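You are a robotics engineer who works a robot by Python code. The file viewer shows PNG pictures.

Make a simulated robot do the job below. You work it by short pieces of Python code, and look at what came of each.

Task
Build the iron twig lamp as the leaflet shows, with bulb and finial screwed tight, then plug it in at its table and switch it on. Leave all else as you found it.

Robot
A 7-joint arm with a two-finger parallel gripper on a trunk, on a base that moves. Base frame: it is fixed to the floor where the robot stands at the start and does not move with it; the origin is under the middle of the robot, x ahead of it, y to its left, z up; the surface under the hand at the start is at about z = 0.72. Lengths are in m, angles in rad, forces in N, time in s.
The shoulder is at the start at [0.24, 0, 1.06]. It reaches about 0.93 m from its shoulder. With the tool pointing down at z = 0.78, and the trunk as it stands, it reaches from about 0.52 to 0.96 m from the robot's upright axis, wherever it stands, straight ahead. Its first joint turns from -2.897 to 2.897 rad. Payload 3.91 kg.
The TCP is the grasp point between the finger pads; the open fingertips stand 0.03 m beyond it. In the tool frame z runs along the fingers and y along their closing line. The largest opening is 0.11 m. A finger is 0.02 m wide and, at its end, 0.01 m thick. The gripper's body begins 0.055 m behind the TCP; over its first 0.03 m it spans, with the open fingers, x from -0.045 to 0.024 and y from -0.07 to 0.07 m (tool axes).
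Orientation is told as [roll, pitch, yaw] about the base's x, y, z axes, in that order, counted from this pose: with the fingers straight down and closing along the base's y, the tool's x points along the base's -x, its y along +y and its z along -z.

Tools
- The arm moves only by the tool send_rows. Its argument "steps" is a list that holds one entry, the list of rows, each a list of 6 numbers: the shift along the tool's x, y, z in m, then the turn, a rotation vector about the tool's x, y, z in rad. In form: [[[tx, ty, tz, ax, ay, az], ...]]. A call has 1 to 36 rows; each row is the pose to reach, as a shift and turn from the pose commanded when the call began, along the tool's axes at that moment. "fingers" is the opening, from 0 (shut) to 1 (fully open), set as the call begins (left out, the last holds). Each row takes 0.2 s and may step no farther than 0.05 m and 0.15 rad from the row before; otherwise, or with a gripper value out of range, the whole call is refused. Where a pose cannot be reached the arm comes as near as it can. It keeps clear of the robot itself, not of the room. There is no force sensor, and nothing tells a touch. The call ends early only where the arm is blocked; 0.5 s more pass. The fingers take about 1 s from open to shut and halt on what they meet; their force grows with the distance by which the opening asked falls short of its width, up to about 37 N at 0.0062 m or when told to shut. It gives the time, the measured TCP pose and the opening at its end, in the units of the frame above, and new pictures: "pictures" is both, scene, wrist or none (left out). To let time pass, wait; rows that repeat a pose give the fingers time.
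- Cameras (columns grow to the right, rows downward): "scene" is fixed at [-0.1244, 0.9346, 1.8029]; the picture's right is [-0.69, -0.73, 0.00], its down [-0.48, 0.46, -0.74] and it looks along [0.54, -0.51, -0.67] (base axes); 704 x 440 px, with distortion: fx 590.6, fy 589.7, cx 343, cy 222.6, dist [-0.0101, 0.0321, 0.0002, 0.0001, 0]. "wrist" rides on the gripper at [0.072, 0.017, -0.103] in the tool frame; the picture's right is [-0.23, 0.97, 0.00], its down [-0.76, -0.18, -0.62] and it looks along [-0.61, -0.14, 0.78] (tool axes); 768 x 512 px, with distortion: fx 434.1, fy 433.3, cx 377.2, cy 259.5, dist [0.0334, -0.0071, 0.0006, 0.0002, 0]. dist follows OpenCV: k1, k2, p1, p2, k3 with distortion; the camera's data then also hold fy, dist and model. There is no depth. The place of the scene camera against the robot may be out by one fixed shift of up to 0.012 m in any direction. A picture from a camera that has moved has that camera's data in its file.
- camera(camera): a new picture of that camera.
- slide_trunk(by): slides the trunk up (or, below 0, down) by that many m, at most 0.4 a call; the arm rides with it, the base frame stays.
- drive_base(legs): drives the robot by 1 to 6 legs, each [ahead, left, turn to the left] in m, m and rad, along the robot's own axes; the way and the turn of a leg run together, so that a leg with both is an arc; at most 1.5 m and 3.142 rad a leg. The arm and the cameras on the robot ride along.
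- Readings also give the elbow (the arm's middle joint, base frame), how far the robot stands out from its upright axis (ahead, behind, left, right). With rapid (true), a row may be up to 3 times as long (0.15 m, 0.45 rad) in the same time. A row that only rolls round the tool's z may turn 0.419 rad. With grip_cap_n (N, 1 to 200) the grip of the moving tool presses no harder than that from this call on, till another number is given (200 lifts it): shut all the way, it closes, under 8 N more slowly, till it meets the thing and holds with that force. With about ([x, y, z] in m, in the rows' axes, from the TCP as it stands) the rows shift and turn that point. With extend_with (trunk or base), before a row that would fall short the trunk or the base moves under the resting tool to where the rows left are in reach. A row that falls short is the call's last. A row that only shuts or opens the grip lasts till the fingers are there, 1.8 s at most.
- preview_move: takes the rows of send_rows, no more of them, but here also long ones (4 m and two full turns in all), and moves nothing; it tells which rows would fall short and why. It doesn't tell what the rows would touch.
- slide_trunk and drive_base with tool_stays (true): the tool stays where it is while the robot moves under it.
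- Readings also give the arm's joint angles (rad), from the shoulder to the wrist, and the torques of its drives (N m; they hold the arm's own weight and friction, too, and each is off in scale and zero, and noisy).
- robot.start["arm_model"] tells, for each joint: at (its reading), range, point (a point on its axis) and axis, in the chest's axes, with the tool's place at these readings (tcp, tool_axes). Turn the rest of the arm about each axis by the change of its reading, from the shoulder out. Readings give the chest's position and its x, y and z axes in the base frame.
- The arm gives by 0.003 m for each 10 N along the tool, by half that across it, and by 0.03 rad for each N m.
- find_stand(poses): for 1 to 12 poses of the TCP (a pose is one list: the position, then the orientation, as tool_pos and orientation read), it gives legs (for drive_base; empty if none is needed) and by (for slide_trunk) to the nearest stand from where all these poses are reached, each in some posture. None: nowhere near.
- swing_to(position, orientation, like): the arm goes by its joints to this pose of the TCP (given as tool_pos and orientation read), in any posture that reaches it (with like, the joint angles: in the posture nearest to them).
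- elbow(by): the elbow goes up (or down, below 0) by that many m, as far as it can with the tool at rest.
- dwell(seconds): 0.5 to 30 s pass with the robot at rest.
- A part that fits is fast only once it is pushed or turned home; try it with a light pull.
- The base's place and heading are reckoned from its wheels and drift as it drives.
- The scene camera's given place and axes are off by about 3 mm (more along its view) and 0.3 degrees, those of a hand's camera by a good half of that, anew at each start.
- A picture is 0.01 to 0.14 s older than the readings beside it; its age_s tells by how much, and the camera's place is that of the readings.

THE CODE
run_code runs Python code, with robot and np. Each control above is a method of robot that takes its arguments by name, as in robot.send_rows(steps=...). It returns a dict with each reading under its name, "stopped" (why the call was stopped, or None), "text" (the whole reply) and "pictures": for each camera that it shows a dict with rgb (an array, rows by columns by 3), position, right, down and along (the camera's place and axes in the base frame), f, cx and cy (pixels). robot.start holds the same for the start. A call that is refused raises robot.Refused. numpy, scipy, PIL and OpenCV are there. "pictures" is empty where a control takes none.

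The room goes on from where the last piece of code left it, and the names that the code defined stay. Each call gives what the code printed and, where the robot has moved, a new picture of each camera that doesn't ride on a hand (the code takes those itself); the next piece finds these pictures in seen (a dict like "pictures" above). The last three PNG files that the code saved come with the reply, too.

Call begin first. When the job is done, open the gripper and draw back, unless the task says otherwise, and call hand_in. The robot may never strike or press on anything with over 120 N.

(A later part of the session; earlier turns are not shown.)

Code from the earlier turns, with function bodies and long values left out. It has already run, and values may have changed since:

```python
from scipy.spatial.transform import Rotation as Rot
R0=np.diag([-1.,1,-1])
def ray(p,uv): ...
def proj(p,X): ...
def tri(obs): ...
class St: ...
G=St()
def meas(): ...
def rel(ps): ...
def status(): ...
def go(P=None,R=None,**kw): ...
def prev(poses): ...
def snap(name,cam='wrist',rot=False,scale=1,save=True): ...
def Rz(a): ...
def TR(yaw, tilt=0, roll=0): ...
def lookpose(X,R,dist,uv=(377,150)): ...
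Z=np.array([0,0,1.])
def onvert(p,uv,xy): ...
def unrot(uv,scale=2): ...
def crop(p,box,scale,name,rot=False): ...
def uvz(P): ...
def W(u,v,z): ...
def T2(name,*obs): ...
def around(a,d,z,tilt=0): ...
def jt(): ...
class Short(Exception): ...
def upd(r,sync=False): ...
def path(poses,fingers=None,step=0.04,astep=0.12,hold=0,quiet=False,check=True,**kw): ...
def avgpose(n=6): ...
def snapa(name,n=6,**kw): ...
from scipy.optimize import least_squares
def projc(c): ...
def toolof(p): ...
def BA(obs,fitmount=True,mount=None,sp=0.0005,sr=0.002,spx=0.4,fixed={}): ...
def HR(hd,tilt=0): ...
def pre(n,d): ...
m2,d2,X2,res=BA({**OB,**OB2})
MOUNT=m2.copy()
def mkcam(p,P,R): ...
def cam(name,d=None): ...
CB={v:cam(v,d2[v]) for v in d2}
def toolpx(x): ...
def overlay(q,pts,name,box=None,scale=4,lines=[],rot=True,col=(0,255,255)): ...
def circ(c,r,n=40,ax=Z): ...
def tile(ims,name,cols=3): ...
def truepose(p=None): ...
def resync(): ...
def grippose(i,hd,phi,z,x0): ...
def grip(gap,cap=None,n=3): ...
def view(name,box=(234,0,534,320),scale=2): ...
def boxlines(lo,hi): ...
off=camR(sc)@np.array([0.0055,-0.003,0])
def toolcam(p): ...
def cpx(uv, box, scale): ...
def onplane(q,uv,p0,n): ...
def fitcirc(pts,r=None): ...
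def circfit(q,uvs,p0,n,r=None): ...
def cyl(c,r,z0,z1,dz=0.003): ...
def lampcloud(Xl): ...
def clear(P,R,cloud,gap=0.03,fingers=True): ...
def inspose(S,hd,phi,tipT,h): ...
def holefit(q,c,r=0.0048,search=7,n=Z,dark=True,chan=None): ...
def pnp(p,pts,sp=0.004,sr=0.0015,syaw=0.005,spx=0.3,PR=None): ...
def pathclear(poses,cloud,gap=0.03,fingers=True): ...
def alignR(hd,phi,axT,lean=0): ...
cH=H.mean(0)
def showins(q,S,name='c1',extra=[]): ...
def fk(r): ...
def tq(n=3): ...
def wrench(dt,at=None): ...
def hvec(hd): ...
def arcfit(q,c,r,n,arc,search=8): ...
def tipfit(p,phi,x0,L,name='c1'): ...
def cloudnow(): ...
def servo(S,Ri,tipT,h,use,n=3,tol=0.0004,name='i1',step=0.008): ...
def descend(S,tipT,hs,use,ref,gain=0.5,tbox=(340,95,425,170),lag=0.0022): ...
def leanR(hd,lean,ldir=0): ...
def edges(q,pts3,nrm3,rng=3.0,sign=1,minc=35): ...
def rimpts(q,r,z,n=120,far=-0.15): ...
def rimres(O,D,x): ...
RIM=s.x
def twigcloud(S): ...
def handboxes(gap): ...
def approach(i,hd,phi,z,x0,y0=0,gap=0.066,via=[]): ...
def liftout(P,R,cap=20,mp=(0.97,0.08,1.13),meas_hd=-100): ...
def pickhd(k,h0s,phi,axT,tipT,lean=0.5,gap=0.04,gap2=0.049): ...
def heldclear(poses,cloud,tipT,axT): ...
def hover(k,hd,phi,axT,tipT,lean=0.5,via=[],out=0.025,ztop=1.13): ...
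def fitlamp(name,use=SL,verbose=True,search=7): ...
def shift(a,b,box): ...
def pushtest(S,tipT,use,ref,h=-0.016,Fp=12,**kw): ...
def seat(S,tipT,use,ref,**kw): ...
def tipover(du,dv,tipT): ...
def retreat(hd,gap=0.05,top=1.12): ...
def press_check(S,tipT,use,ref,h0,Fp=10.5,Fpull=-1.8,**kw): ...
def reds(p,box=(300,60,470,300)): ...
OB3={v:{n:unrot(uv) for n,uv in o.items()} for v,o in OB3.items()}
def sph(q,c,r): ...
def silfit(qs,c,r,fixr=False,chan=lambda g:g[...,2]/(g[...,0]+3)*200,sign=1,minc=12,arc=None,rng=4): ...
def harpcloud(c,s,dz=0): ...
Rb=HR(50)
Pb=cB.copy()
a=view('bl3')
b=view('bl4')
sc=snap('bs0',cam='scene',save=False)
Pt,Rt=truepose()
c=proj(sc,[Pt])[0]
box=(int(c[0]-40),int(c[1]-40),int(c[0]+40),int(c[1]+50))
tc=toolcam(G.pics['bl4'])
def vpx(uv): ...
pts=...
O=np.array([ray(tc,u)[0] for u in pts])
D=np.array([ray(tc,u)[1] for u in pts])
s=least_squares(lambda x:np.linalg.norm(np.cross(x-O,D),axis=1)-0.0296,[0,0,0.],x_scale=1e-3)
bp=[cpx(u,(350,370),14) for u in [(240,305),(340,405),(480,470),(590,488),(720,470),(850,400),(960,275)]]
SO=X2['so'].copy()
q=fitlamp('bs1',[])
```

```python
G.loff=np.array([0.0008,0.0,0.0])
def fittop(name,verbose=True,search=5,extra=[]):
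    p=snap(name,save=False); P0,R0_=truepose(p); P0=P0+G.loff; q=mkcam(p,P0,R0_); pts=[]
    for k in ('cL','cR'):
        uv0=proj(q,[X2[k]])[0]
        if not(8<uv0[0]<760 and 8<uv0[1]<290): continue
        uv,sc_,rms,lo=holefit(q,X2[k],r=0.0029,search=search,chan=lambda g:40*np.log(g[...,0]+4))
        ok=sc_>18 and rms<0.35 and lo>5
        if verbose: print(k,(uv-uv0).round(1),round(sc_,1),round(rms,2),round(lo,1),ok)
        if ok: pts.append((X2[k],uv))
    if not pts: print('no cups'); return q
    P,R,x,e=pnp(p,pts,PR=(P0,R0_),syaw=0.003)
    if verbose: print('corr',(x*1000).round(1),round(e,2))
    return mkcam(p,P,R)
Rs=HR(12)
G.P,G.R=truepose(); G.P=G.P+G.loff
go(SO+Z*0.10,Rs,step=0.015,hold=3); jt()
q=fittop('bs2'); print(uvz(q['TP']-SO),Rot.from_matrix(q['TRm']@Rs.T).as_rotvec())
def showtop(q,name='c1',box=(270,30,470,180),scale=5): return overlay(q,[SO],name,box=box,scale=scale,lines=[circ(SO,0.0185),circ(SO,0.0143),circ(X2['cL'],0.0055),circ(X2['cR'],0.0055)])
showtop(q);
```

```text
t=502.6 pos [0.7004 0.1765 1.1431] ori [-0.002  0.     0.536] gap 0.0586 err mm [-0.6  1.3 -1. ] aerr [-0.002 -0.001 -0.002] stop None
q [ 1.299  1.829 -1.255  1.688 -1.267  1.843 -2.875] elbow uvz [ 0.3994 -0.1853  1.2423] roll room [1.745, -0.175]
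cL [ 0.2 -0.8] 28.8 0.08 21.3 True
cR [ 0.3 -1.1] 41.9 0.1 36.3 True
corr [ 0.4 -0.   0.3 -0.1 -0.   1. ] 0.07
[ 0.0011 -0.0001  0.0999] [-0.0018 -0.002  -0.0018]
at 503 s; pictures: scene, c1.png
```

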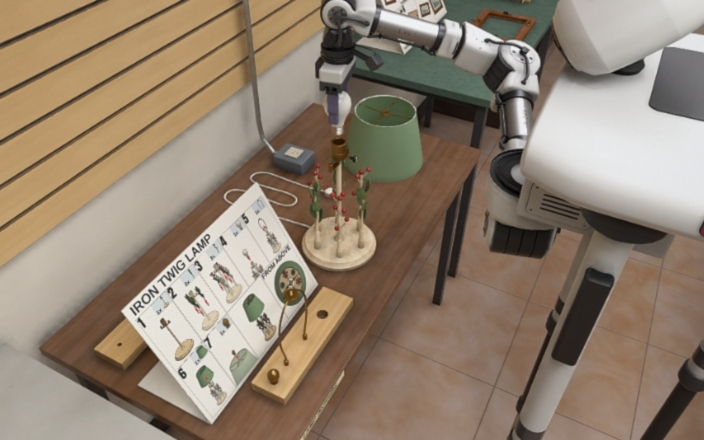

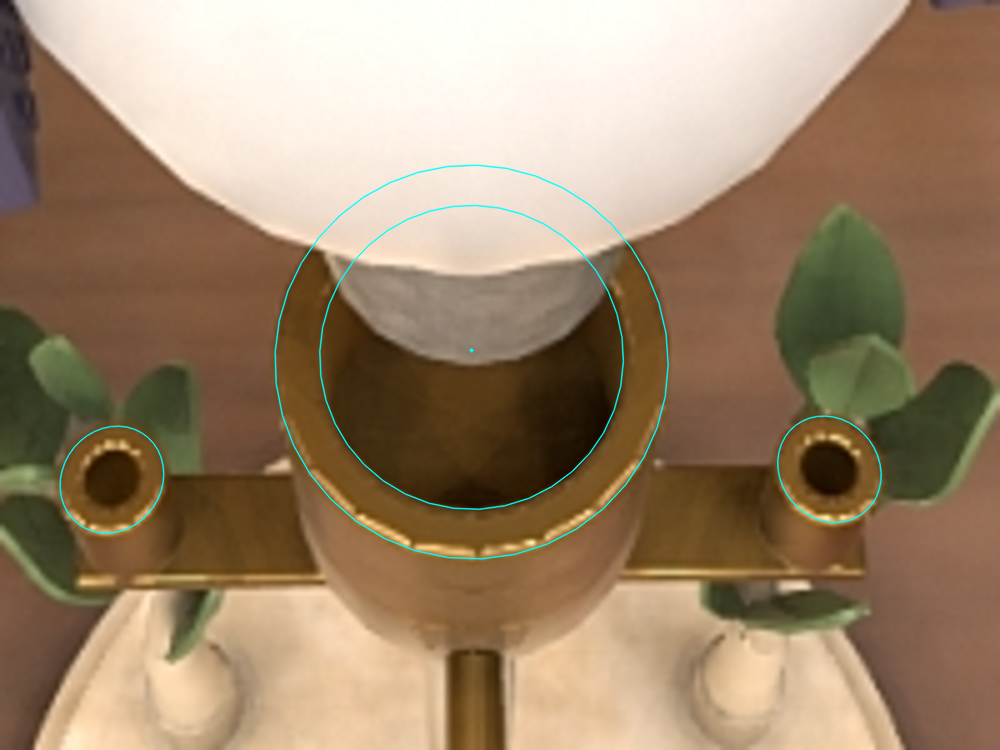

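```python
G.P,G.R=q['TP'],q['TRm']; baseT=np.array([-0.0003,0.0003,0.072])
go(SO+Z*0.086-Rs@(baseT*[1,1,0]),Rs,step=0.005,hold=2,quiet=True); G.t0=tq(4); ims=[]
def stepdown(z,gain=0.5,R_=None):
    q=fittop('bs3',False); e=SO-(q['TP']+q['TRm']@baseT); e[2]=0
    tgt=G.P+gain*e; tgt[2]=SO[2]+z
    go(tgt,R_,step=0.002,hold=2,quiet=True); q=fittop('bs3',False); G.q=q; F=wrench(tq(2)-G.t0)
    print('cmd %.1f'%(z*1000),'base off',(uvz(q['TP']+q['TRm']@baseT-SO)[:2]*1000).round(1),'z %.1f'%((q['TP']-SO)[2]*1000),'F',F[:3]); return F,q
for z_ in (0.081,0.077,0.074,0.071,0.068,0.065,0.062,0.059,0.056,0.053):
    F,q=stepdown(z_); ims.append(overlay(q,[],None,box=(290,50,450,190),scale=3))
    if F[2]>4: break
tile(ims[-6:],'c1',3)
```

```text
cmd 81.0 base off [ 0.4 -0.1] z 81.2 F [ 0.31  0.11 -0.15]
cmd 77.0 base off [0.4 0.1] z 77.5 F [ 0.04  0.26 -0.08]
cmd 74.0 base off [0.6 0. ] z 74.8 F [-0.39  0.09 -0.53]
cmd 71.0 base off [0.6 0. ] z 72.3 F [ 0.18  0.19 -0.18]
cmd 68.0 base off [ 0.3 -0.1] z 68.8 F [ 0.53  0.11 -0.36]
cmd 65.0 base off [0.3 0. ] z 65.0 F [ 0.23  0.15 -0.33]
cmd 62.0 base off [-0.8 -0.2] z 63.5 F [-0.26  0.43  2.63]
cmd 59.0 base off [-0.7 -0.3] z 63.5 F [ 0.18 -1.79 11.23]
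at 517 s; pictures: scene, c1.png
```

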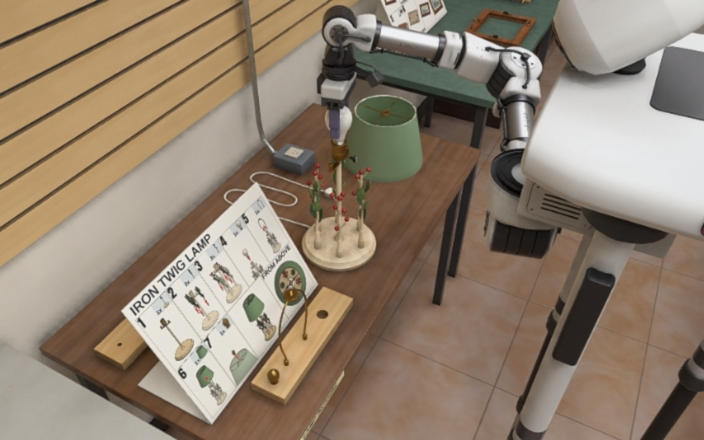

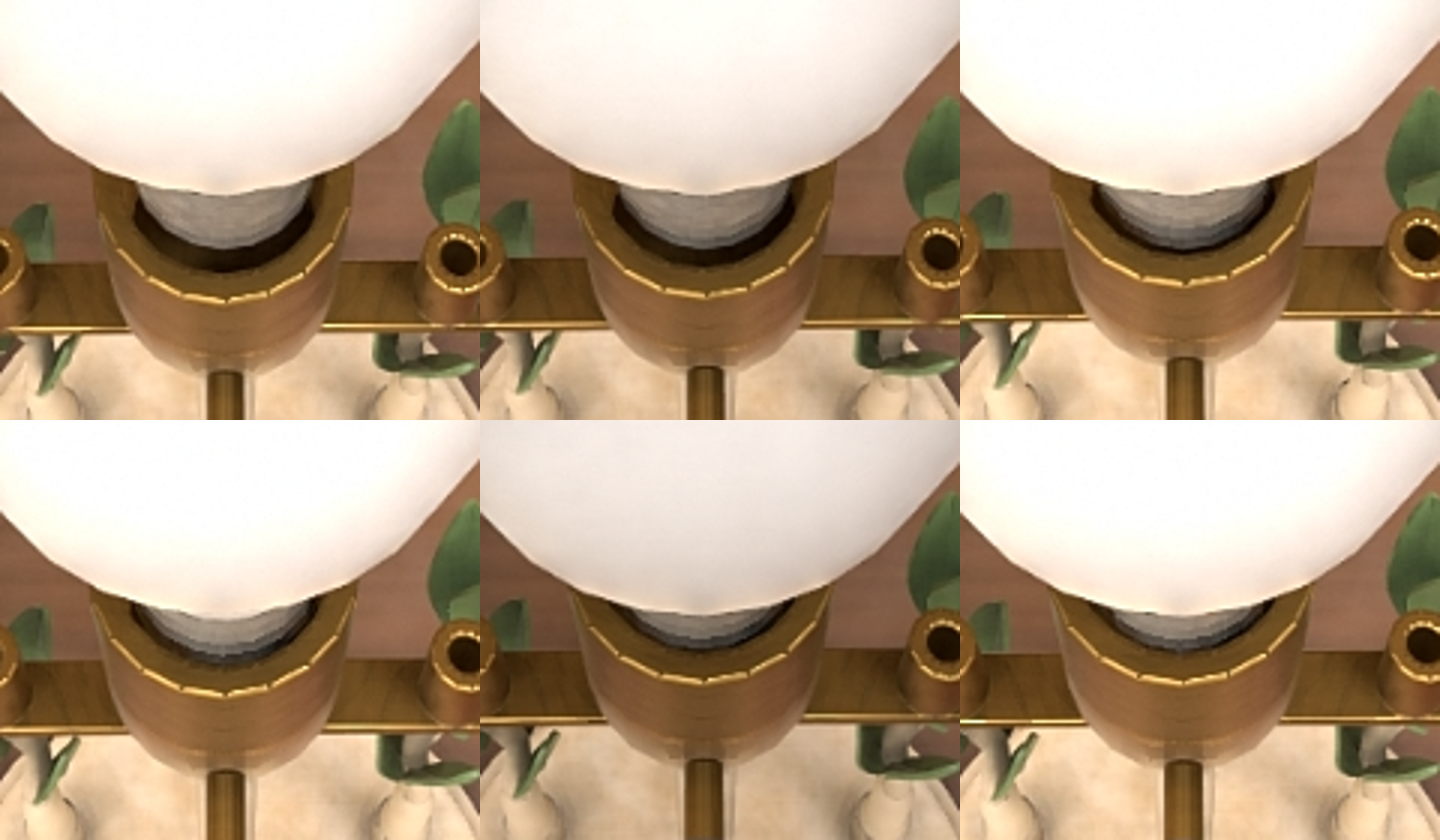

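```python
G.ang=0
def zmeas(): return truepose()[0][2]
def turn(a,dz=0,astep=0.14,dxy=None):
    Rn=Rz(-a)@G.R; Pn=G.P+Z*dz+(0 if dxy is None else dxy)
    go(Pn,Rn,astep=astep,hold=1,quiet=True)
def report(tag=''):
    t=tq(2); F=wrench(t-G.t0); Pt,Rt=truepose()
    lagr=Rot.from_matrix(G.R@Rt.T).as_rotvec()[2]
    print(tag,'ang %.2f'%G.ang,'j7 %.2f'%G.r['joint angles'][6],'cmdz %.1f'%((G.P-SO)[2]*1000),'z %.1f'%((Pt-SO)[2]*1000),'xy',(uvz(Pt+G.loff-SO)[:2]*1000).round(1),'F',F[:3],'t7 %.3f'%(t[6]-G.t0[6]),'lag %.3f'%lagr,'gap',G.r['finger_gap']); return F,t[6]-G.t0[6],Pt
go(G.P+Z*0.0015,hold=1,quiet=True); report()
for i in range(6):
    turn(0.5,-0.00025); G.ang+=0.5; F,t7,Pt=report()
    if abs(t7)>0.25 or F[2]>16: break
tile([view('v')],'c1',1)
```

```text
ang 0.00 j7 -2.87 cmdz 60.5 z 63.2 xy [-1.8 -0.7] F [-1.47 -1.06  5.63] t7 -0.015 lag -0.006 gap 0.0586
 ang 0.50 j7 -2.38 cmdz 60.2 z 63.1 xy [-2.6  1.7] F [-2.28 -0.19  5.23] t7 0.025 lag -0.004 gap 0.0586
 ang 1.00 j7 -1.89 cmdz 60.0 z 61.8 xy [-0.9  1.2] F [-3.2   2.64  5.61] t7 0.015 lag -0.001 gap 0.0586
 ang 1.50 j7 -1.41 cmdz 59.7 z 62.3 xy [-0.5  1.7] F [-2.98  4.72  5.19] t7 -0.060 lag -0.004 gap 0.0586
 ang 2.00 j7 -0.92 cmdz 59.5 z 62.0 xy [-0.7  2.3] F [-1.82  2.83  5.77] t7 -0.065 lag -0.007 gap 0.0586
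 ang 2.50 j7 -0.42 cmdz 59.2 z 61.1 xy [0.8 1.8] F [0.45 3.77 6.64] t7 -0.050 lag -0.005 gap 0.0586
 ang 3.00 j7 0.08 cmdz 59.0 z 60.6 xy [1.  1.8] F [0.15 0.61 6.36] t7 0.010 lag 0.001 gap 0.0586
at 533 s; pictures: scene, c1.png
```

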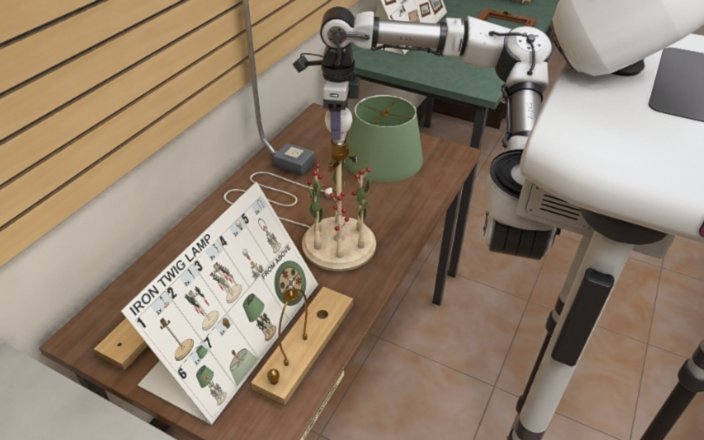

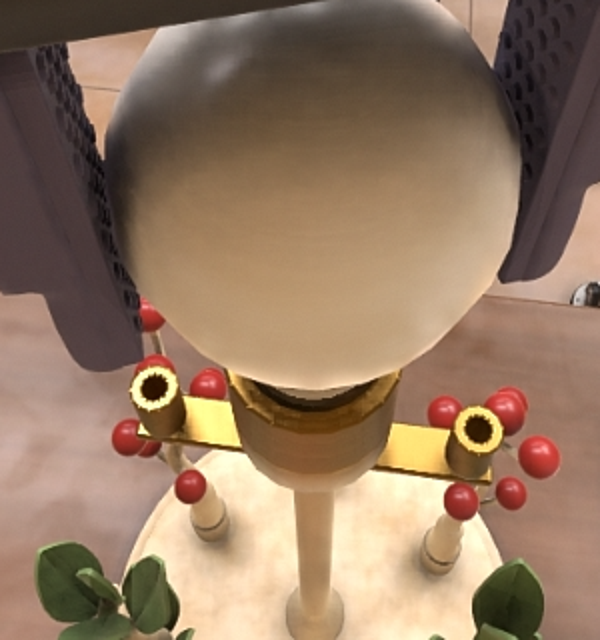

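```python
for i in range(6):
    a=min(0.47,2.9-G.r['joint angles'][6])
    if a<0.05: break
    turn(a,-0.00058*a); G.ang+=a; F,t7,Pt=report()
    if abs(t7)>0.25 or F[2]>16: break
tile([view('v')],'c1',1)
```

```text
ang 3.47 j7 0.55 cmdz 58.7 z 61.2 xy [ 0.8 -0.4] F [ 2.57 -0.11  7.75] t7 0.030 lag -0.003 gap 0.0586
 ang 3.94 j7 1.02 cmdz 58.5 z 60.0 xy [ 0.5 -0.6] F [ 2.72 -0.26  4.4 ] t7 0.065 lag -0.002 gap 0.0586
 ang 4.41 j7 1.49 cmdz 58.2 z 59.3 xy [-0.2 -0.9] F [0.76 0.24 4.14] t7 0.040 lag -0.001 gap 0.0586
 ang 4.88 j7 1.96 cmdz 57.9 z 58.9 xy [-0.8 -0.8] F [ 0.14 -0.7   4.53] t7 0.015 lag -0.005 gap 0.0586
 ang 5.35 j7 2.44 cmdz 57.6 z 58.9 xy [-1.2 -0.9] F [-2.    0.03  3.63] t7 0.025 lag 0.001 gap 0.0586
 ang 5.81 j7 2.88 cmdz 57.4 z 58.3 xy [-1.8 -0.6] F [-2.14  0.57  3.88] t7 0.005 lag -0.003 gap 0.0586
at 548 s; pictures: scene, c1.png
```

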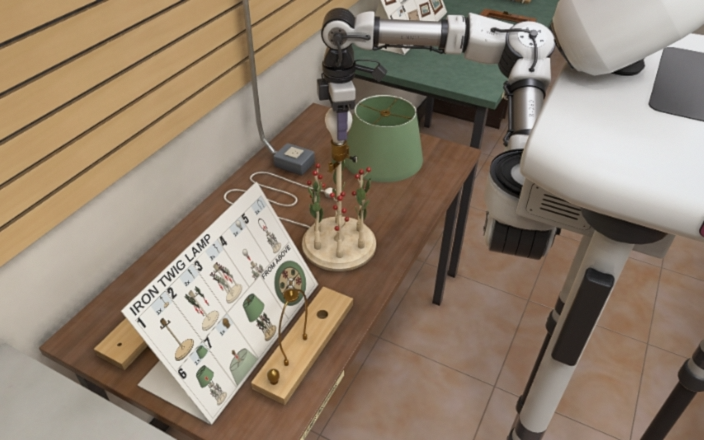

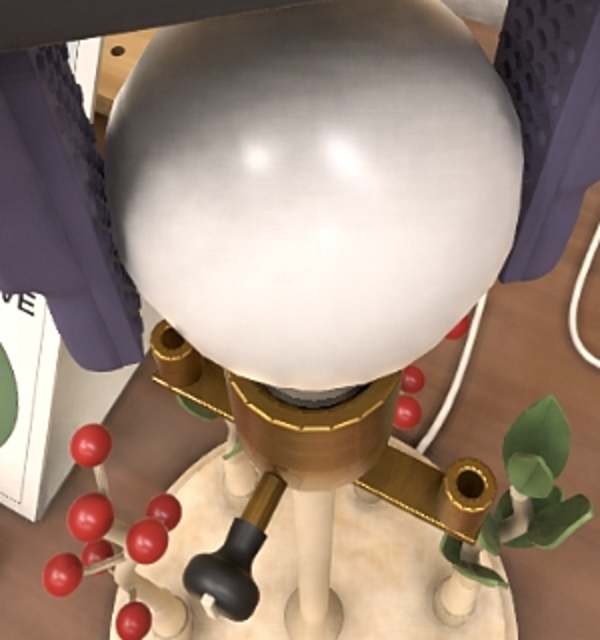

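```python
def rewind(gap,j7=-2.85):
    grip(gap,n=4)
    a=G.r['joint angles'][6]-j7
    path([(G.P,Rz(a/3)@G.R),(G.P,Rz(2*a/3)@G.R),(G.P,Rz(a)@G.R)],astep=0.14,hold=2,quiet=True)
rewind(0.08); jt()
q=fittop('bs4'); print(uvz(q['TP']-SO),uvz(G.P-SO),uvz(truepose()[0]+G.loff-SO),Rot.from_matrix(q['TRm']@G.R.T).as_rotvec())
tc=toolcam(G.pics['bs4']); a=view('bs4'); tile([a],'c1',1)
```

```text
gap asked 0.08 got 0.0797 None
q [ 1.316  1.763 -1.297  1.749 -1.323  1.798 -2.775] elbow uvz [ 0.3942 -0.1946  1.219 ] roll room [2.443, -0.175]
cL [ 2.2 -2.7] 31.4 0.11 25.6 True
cR [ 1.8 -2.9] 45.6 0.09 37.7 True
corr [ 1.3 -0.6  0.4 -0.1 -0.   1. ] 0.07
[-0.0002 -0.0006  0.0581] [-0.0011 -0.0002  0.0574] [-0.0012  0.0004  0.0577] [0.0025 0.0004 0.0055]
at 559 s; pictures: scene, c1.png
```

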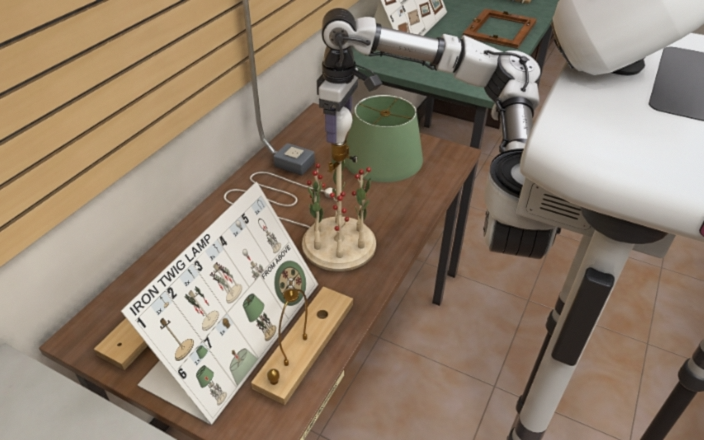

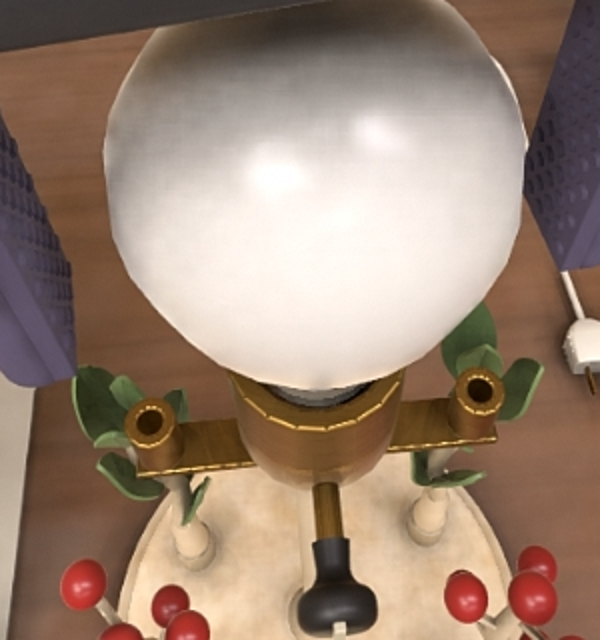

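```python
pts=[vpx(u) for u in [(104,152),(113,232),(147,300),(200,353),(260,383),(318,391),(380,378),(445,342),(497,280),(521,208),(525,140),(498,65),(447,3),(118,92),(158,30)]]
O=np.array([ray(tc,u)[0] for u in pts]);D=np.array([ray(tc,u)[1] for u in pts])
s=least_squares(lambda x:np.linalg.norm(np.cross(x-O,D),axis=1)-0.0296,[0,0,0.],x_scale=1e-3); print(s.x,np.round(s.fun*1000,1))
go(G.P+G.R@np.array([0.0012,0,0]),hold=2,quiet=True); G.t0=tq(4)
grip(0,cap=5,n=6); grip(0,cap=14,n=3); report()
go(G.P-Z*0.0006,hold=1,quiet=True)
for i in range(12):
    a=min(0.47,2.9-G.r['joint angles'][6])
    if a<0.05: break
    turn(a,-0.00066*a); G.ang+=a; F,t7,Pt=report()
    if abs(t7)>0.15 or abs(F[2])>12: break
tile([view('v')],'c1',1)
```

```text
[ 0.0021  0.0011 -0.0028] [-0.1 -0.3 -0.4 -0.   0.4  0.5  0.1 -0.1 -0.3 -0.5 -0.   0.   0.4  0.1  0. ]
gap asked 0 got 0.0591 None
gap asked 0 got 0.0586 None
 ang 5.81 j7 -2.77 cmdz 57.4 z 57.2 xy [-2.5 -0.1] F [-0.38  0.07  0.13] t7 0.010 lag -0.001 gap 0.0586
 ang 6.28 j7 -2.31 cmdz 56.5 z 56.7 xy [-2.8  0.9] F [-3.22  3.05  2.3 ] t7 0.015 lag -0.001 gap 0.0586
 ang 6.75 j7 -1.85 cmdz 56.1 z 56.8 xy [-2.6  2. ] F [-3.09  4.81  2.94] t7 0.030 lag -0.006 gap 0.0586
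 ang 7.22 j7 -1.40 cmdz 55.8 z 56.3 xy [-1.7  2.6] F [-2.75  5.73  3.1 ] t7 0.030 lag -0.002 gap 0.0586
 ang 7.69 j7 -0.95 cmdz 55.5 z 56.6 xy [-0.5  2.6] F [-3.03  7.05  3.71] t7 0.025 lag -0.007 gap 0.0586
 ang 8.16 j7 -0.48 cmdz 55.2 z 56.8 xy [-0.1  1.6] F [-1.48  5.03  3.56] t7 -0.000 lag -0.008 gap 0.0586
 ang 8.63 j7 -0.01 cmdz 54.9 z 56.1 xy [0.7 1.6] F [1.15 3.31 4.37] t7 0.020 lag -0.004 gap 0.0586
 ang 9.10 j7 0.45 cmdz 54.6 z 55.4 xy [0.2 0.7] F [2.2  1.92 4.13] t7 0.050 lag -0.005 gap 0.0586
 ang 9.57 j7 0.92 cmdz 54.3 z 55.3 xy [-1.7  1.6] F [-5.7   3.19  2.33] t7 0.380 lag -0.010 gap 0.0581
at 580 s; pictures: scene, c1.png
```

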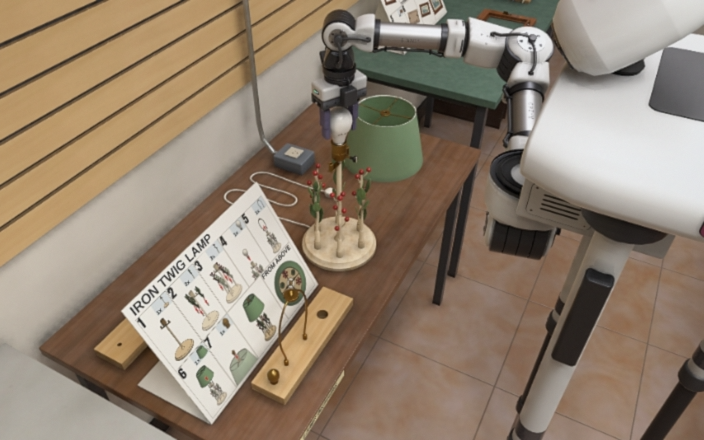

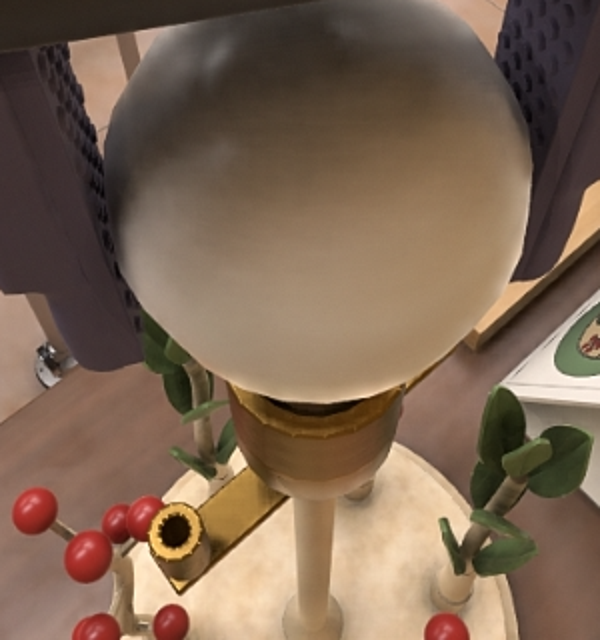

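```python
grip(0.075,n=4)
turn(-0.55); q=fittop('bs5'); print('lamp yaw vs model',Rot.from_matrix(q['TRm']@truepose()[1].T).as_rotvec()[2],uvz(q['TP']-SO))
e=SO-q['TP']; e[2]=0.0; G.P,G.R=q['TP'],q['TRm']; go(G.P+e+Z*0.001,Rz(np.arctan2(*(-G.R[:2,0])[::-1]))@R0,hold=2,quiet=True)
q=fittop('bs5'); print(uvz(q['TP']-SO)); a=view('v0')
G.t0=tq(4); grip(0,cap=5,n=6); grip(0,cap=20,n=3); report()
for i in range(10):
    turn(0.03); G.ang+=0.03; F,t7,Pt=report()
    if abs(t7)>0.5: break
q=fittop('bs6'); print('lamp yaw vs model',Rot.from_matrix(q['TRm']@truepose()[1].T).as_rotvec()[2])
tile([a,view('v')],'c1',2)
```

```text
gap asked 0.075 got 0.0751 None
cL [ 1.8 -0.9] 49.8 0.16 45.0 True
cR [ 2.2 -0.8] 54.0 0.17 47.7 True
corr [-0.6  0.8 -0.1  0.   0.   0.5] 0.03
lamp yaw vs model 0.00045825411292779386 [-0.0021  0.001   0.0545]
cL [ 0.1 -0.9] 49.4 0.16 45.2 True
cR [-0.4 -0.3] 51.0 0.15 48.3 True
corr [-0.  -0.1  0.6  0.1  0.   1.7] 0.11
[ 0.0003 -0.0003  0.0554]
gap asked 0 got 0.0586 None
gap asked 0 got 0.0584 None
 ang 9.57 j7 0.40 cmdz 55.5 z 55.6 xy [0.3 1. ] F [-3.2   3.52 -1.13] t7 -0.043 lag 0.000 gap 0.0584
 ang 9.60 j7 0.41 cmdz 55.5 z 54.9 xy [0.  0.9] F [-3.12  2.26 -1.01] t7 0.753 lag -0.022 gap 0.0585
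cL [-0.2 -0. ] 49.5 0.15 45.7 True
cR [-0.8  0.1] 55.6 0.18 51.0 True
corr [ 0.2 -0.2  0.5  0.   0.   0.2] 0.05
lamp yaw vs model 0.00016257003914346815
at 590 s; pictures: scene, c1.png
```

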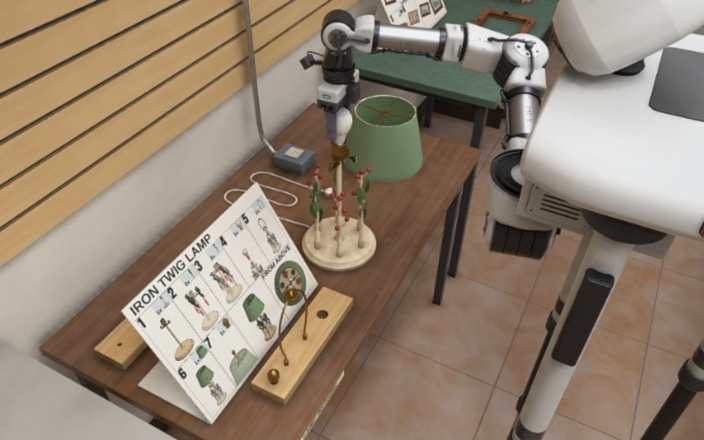

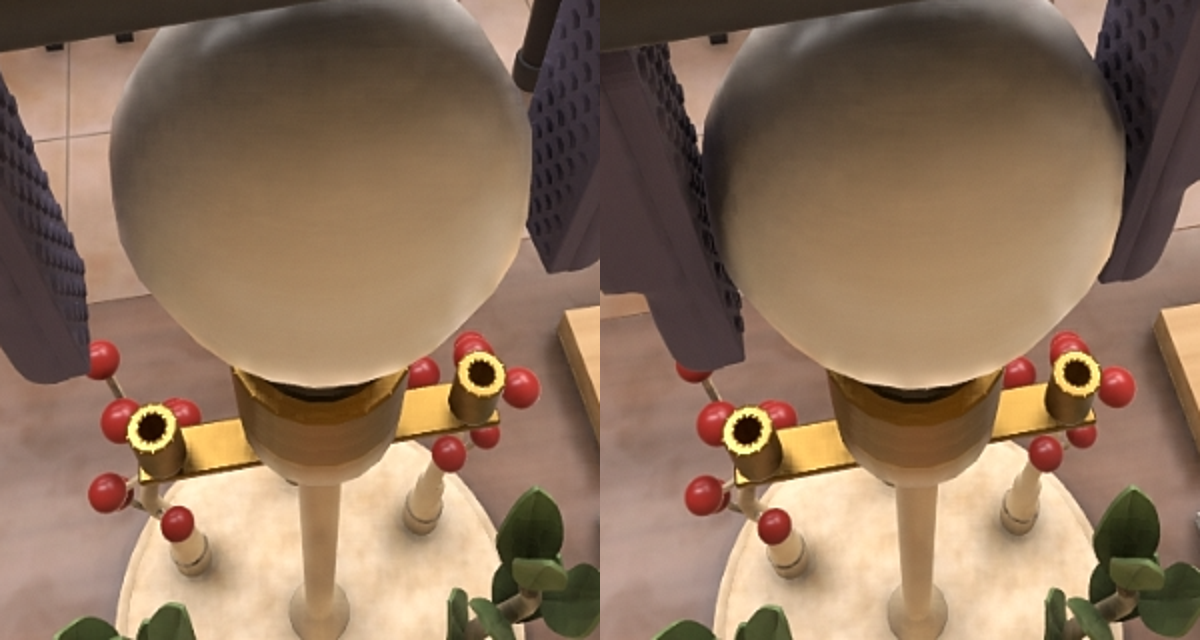

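```python
turn(-0.022); report(); grip(0.085,n=4)
q=fittop('bs7'); print(uvz(q['TP']-SO)); BULBC=SO+Z*0.057
go(G.P+Z*0.13,step=0.02,quiet=True)
path([(W(0.66,0.08,1.2),HR(-100)),(W(0.63,0.24,1.10),HR(-30)),(W(0.625,0.2935,1.02),HR(0))],fingers=0.3,hold=3); jt(); resync()
snap('hp0',rot=True,scale=2)
path([(W(0.635,0.30,1.02),HR(-90))],hold=3); snap('hp1',rot=True,scale=2)
path([(W(0.635,0.287,1.02),HR(60))],hold=3); snap('hp2',rot=True,scale=2)
```

```text
ang 9.60 j7 0.40 cmdz 55.5 z 54.9 xy [0.  0.8] F [-3.17  4.45 -0.89] t7 0.022 lag -0.001 gap 0.0585
gap asked 0.085 got 0.0853 None
cL [-0.1 -2.3] 48.8 0.18 44.4 True
cR [ 0.3 -2.4] 53.1 0.16 49.1 True
corr [-1.  -0.1  0.2  0.   0.   0. ] 0.02
[ 0.0003 -0.0002  0.0554]
t=600.9 pos [0.4955 0.4798 1.0194] ori [-0.003  0.001  0.328] gap 0.0334 err mm [-1.1  0.1 -0.6] aerr [-0.003 -0.    -0.001] stop None
q [ 0.679  1.66  -1.372  2.18  -1.384  1.686 -1.618] elbow uvz [ 0.5721 -0.0611  1.1802] roll room [4.712, -1.396]
t=604.4 pos [0.5028 0.4899 1.0205] ori [ 0.002  0.    -1.241] gap 0.0334 err mm [-1.2  0.8  0.5] aerr [ 0.001 -0.002  0.001] stop None
t=609.5 pos [0.5083 0.4773 1.0207] ori [ 0.001 -0.007  1.371] gap 0.0334 err mm [0.1 0.5 0.7] aerr [ 0.007 -0.    -0.005] stop None
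at 610 s; pictures: scene, hp0.png, hp1.png, hp2.png
```

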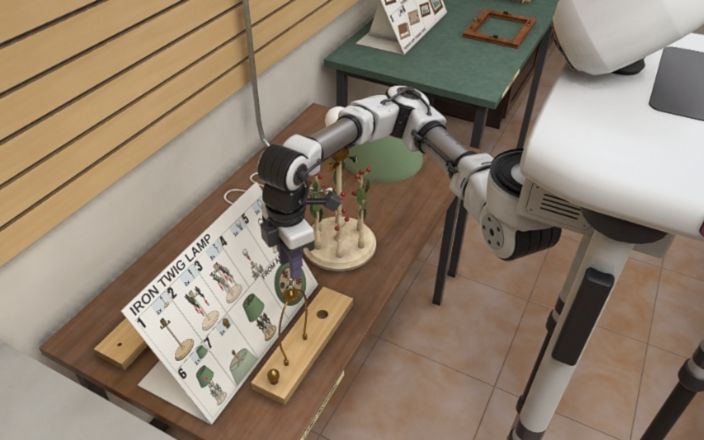

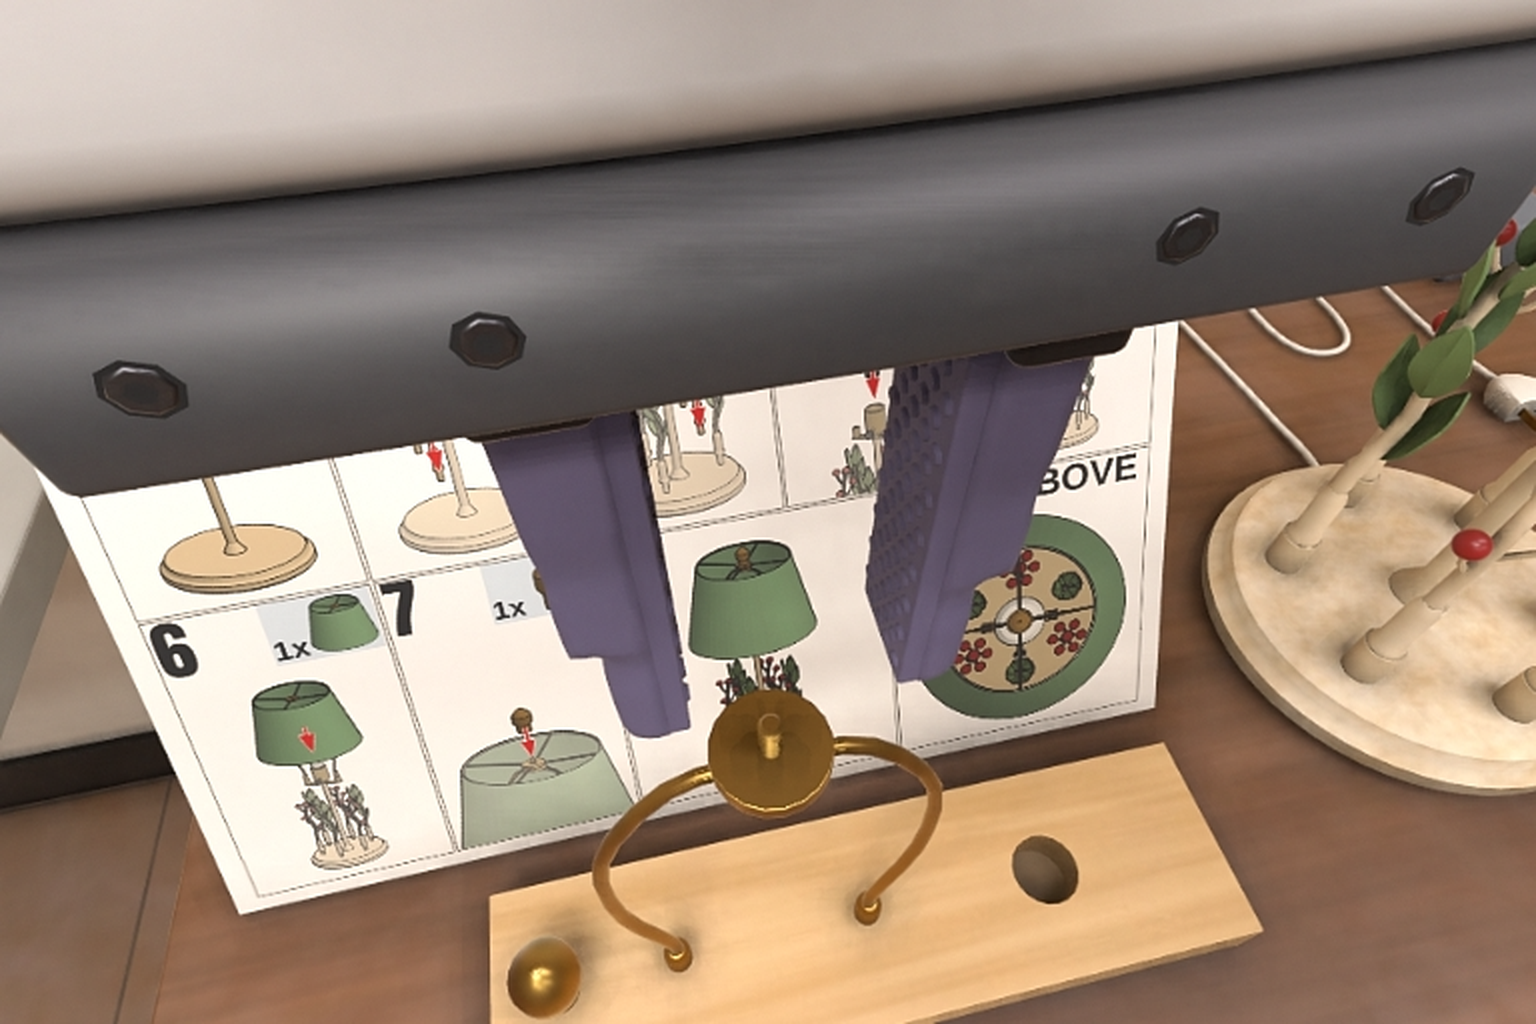

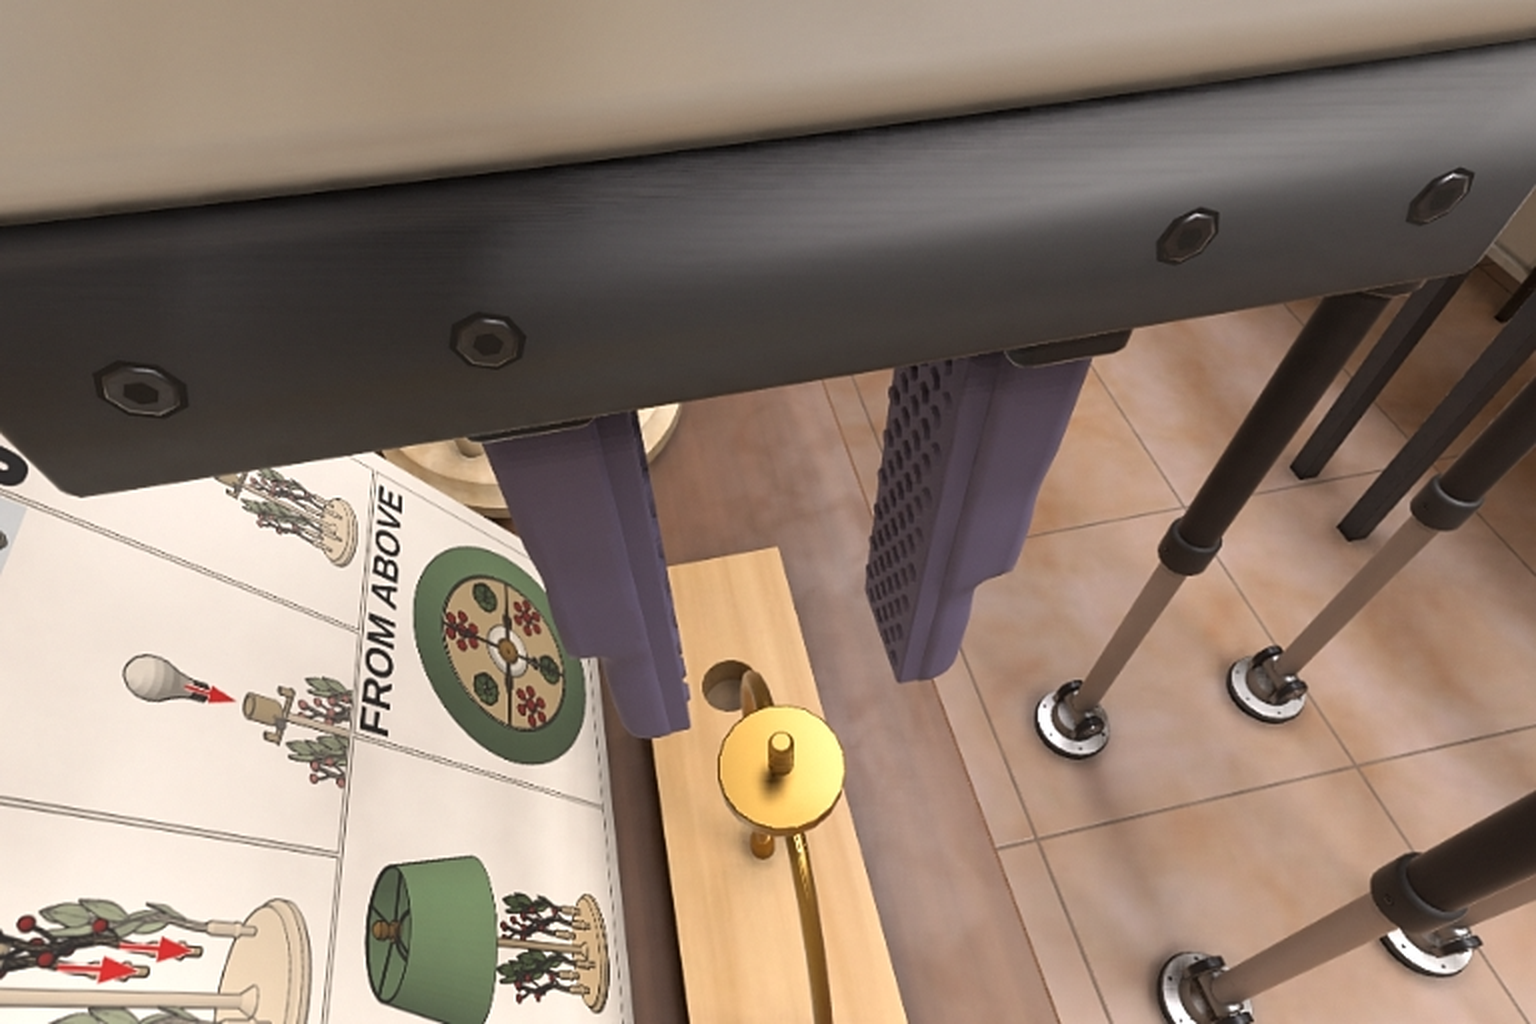

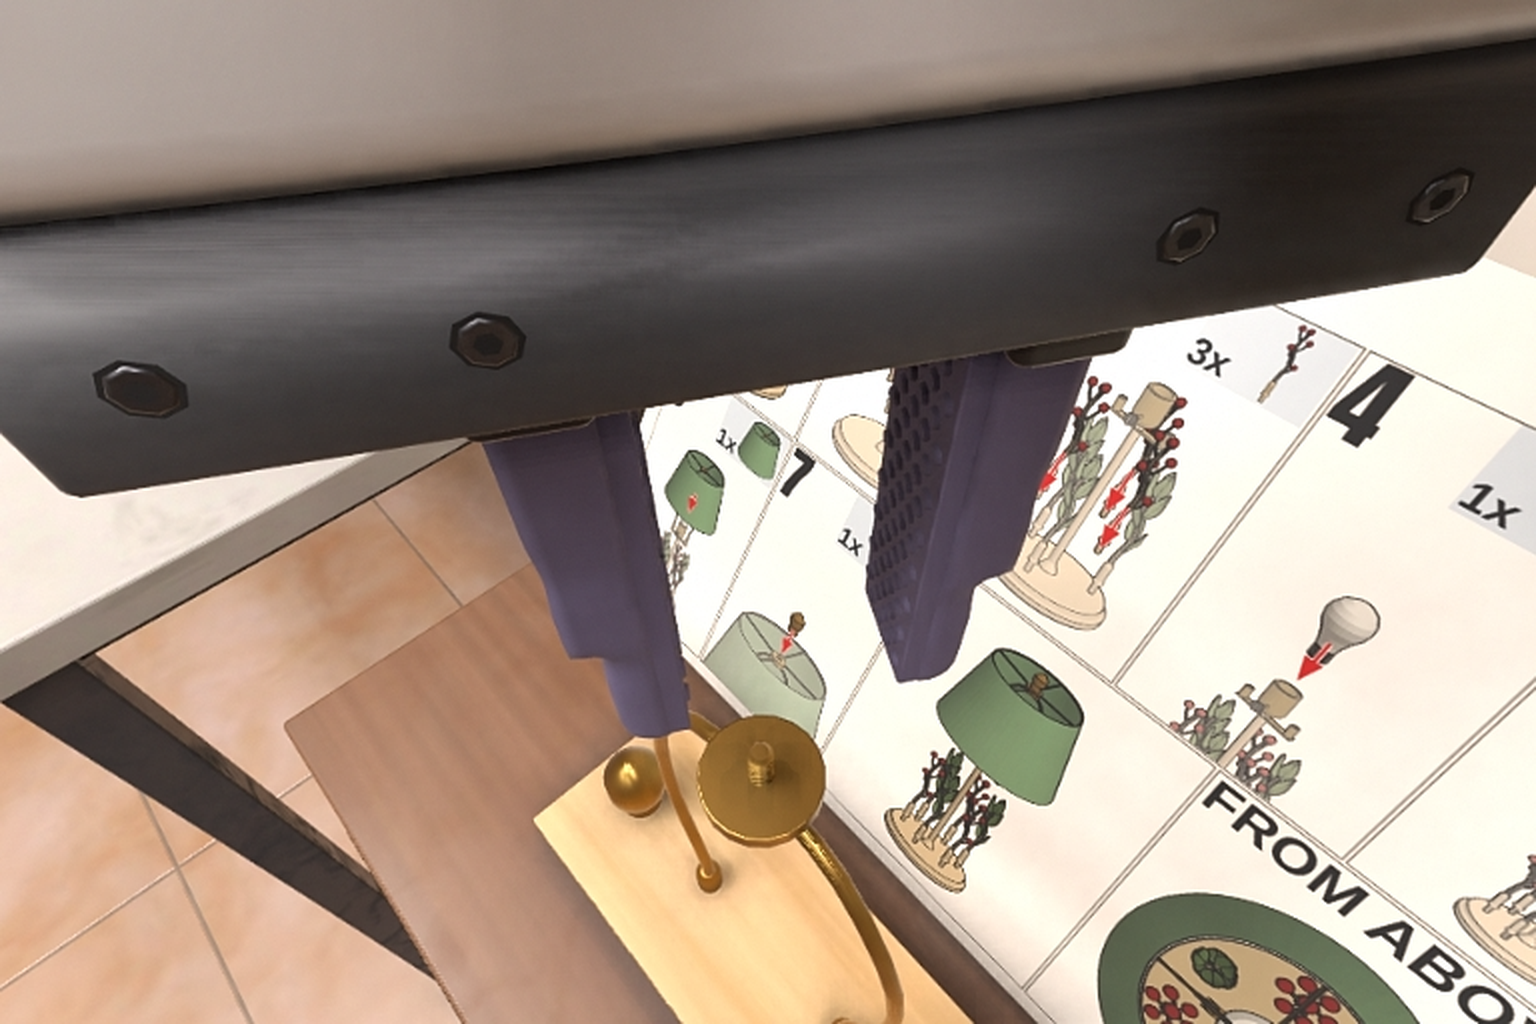

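```python
OB4=dict(
hp0=dict(disc=(770,750),stud=(770,722),hR=(868,908),hL=(678,955),fin=(544,977),fa=(1018,621),hole=(1045,869),rfr=(1262,930)),
hp1=dict(disc=(781,767),stud=(782,741),hR=(763,845),fa=(509,651),hole=(731,686),rfr=(778,548)),
hp2=dict(disc=(761,777),stud=(760,750),hL=(709,877),fin=(633,778),rfl=(534,820)))
OB4={v:{n:unrot(uv) for n,uv in o.items()} for v,o in OB4.items()}
for v in OB3: OB3[v].pop('rbr',None); OB3[v].pop('bulb',None)
_,d5,X5,res=BA({**OB3,**OB4},fitmount=False,mount=MOUNT)
for n in X5: print(n,uvz(X5[n]))
print({v:np.abs(res[v]).max().round(2) for v in res})
CB.update({v:cam(v,d5[v]) for v in d5})
ims=[overlay(CB[v],[X5['disc'],X5['stud']],None,scale=6,lines=[circ(X5['disc'],0.015),circ(X5['stud'],0.0028),circ(np.r_[X5['stud'][:2],X5['disc'][2]],0.0028)]) for v in OB4]
ims+=[overlay(CB['p1'],[X5['disc'],X5['stud']],None,scale=6,lines=[circ(X5['disc'],0.015),circ(X5['stud'],0.0028)])]
tile(ims,'c1',2)
```

```text
disc [0.635  0.2941 0.9239]
fa [0.7278 0.1582 0.7826]
fin [0.6359 0.3803 0.7637]
hL [0.6351 0.3319 0.7508]
hR [0.6341 0.2562 0.7519]
hole [0.633  0.1785 0.7448]
rbl [0.6757 0.4046 0.7438]
rfl [0.5964 0.4053 0.7406]
rfr [0.5925 0.1033 0.7431]
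stud [0.635  0.2942 0.9392]
{'p0': np.float64(0.79), 'p1': np.float64(0.68), 'p2': np.float64(0.33), 'hp0': np.float64(0.71), 'hp1': np.float64(0.94), 'hp2': np.float64(0.51)}
at 610 s; pictures: c1.png
```

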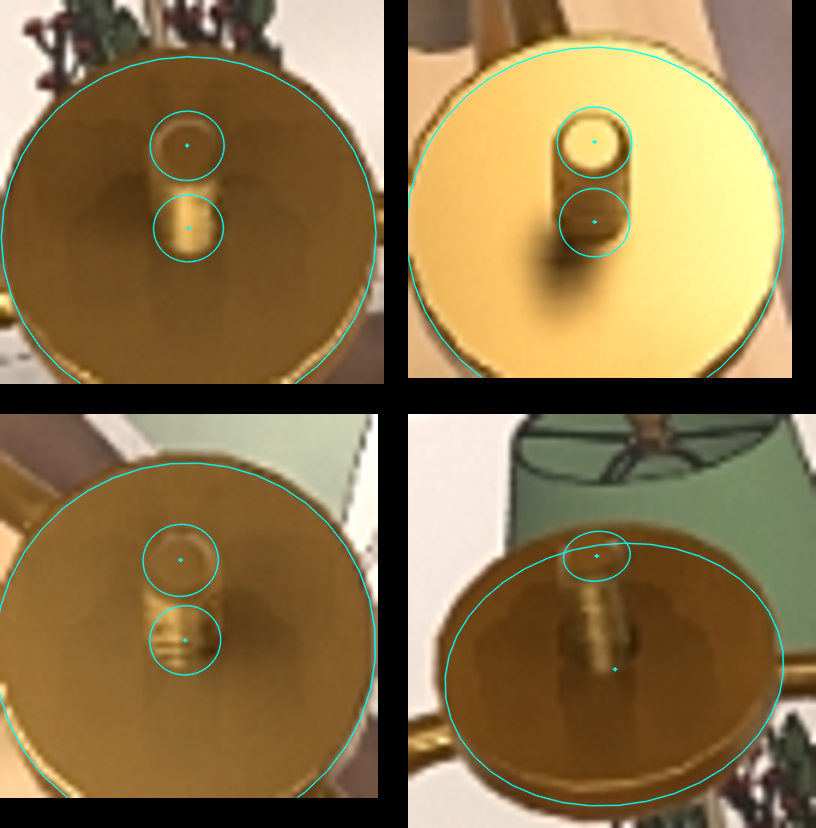

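```python
Rh=HR(-0.7); Ph=np.r_[X5['stud'][:2],0.9575]
path([(Ph+Z*0.06,Rh)],fingers=0.18,hold=2,quiet=True); resync(); go(Ph+Z*0.02,Rh,step=0.015,hold=2,quiet=True)
Pt,Rt=truepose(); G.P=(G.P+Pt)/2; G.t0=tq(3)
go(Ph,Rh,step=0.005,hold=2); jt(); print(wrench(tq(2)-G.t0))
p=snap('hg0',save=False); q=mkcam(p,*truepose(p))
overlay(q,[X5['stud']],'c1',box=(290,110,460,240),scale=7,lines=[circ(np.r_[X5['stud'][:2],0.926],0.015),[q['TP']+q['TRm']@np.array([0,0,z_]) for z_ in (0.01,0.03)]]);
```

```text
t=615.1 pos [0.5048 0.4843 0.9584] ori [-0.002  0.005  0.316] gap 0.0204 err mm [-1.1  0.7  0.9] aerr [-0.003  0.004 -0.001] stop None
q [ 0.682  1.66  -1.555  2.173 -1.484  1.534 -1.637] elbow uvz [ 0.5748 -0.0631  1.1757] roll room [4.712, -1.222]
[ 1.62  0.97 -0.18 -0.2   0.32  0.01]
at 616 s; pictures: scene, c1.png
```

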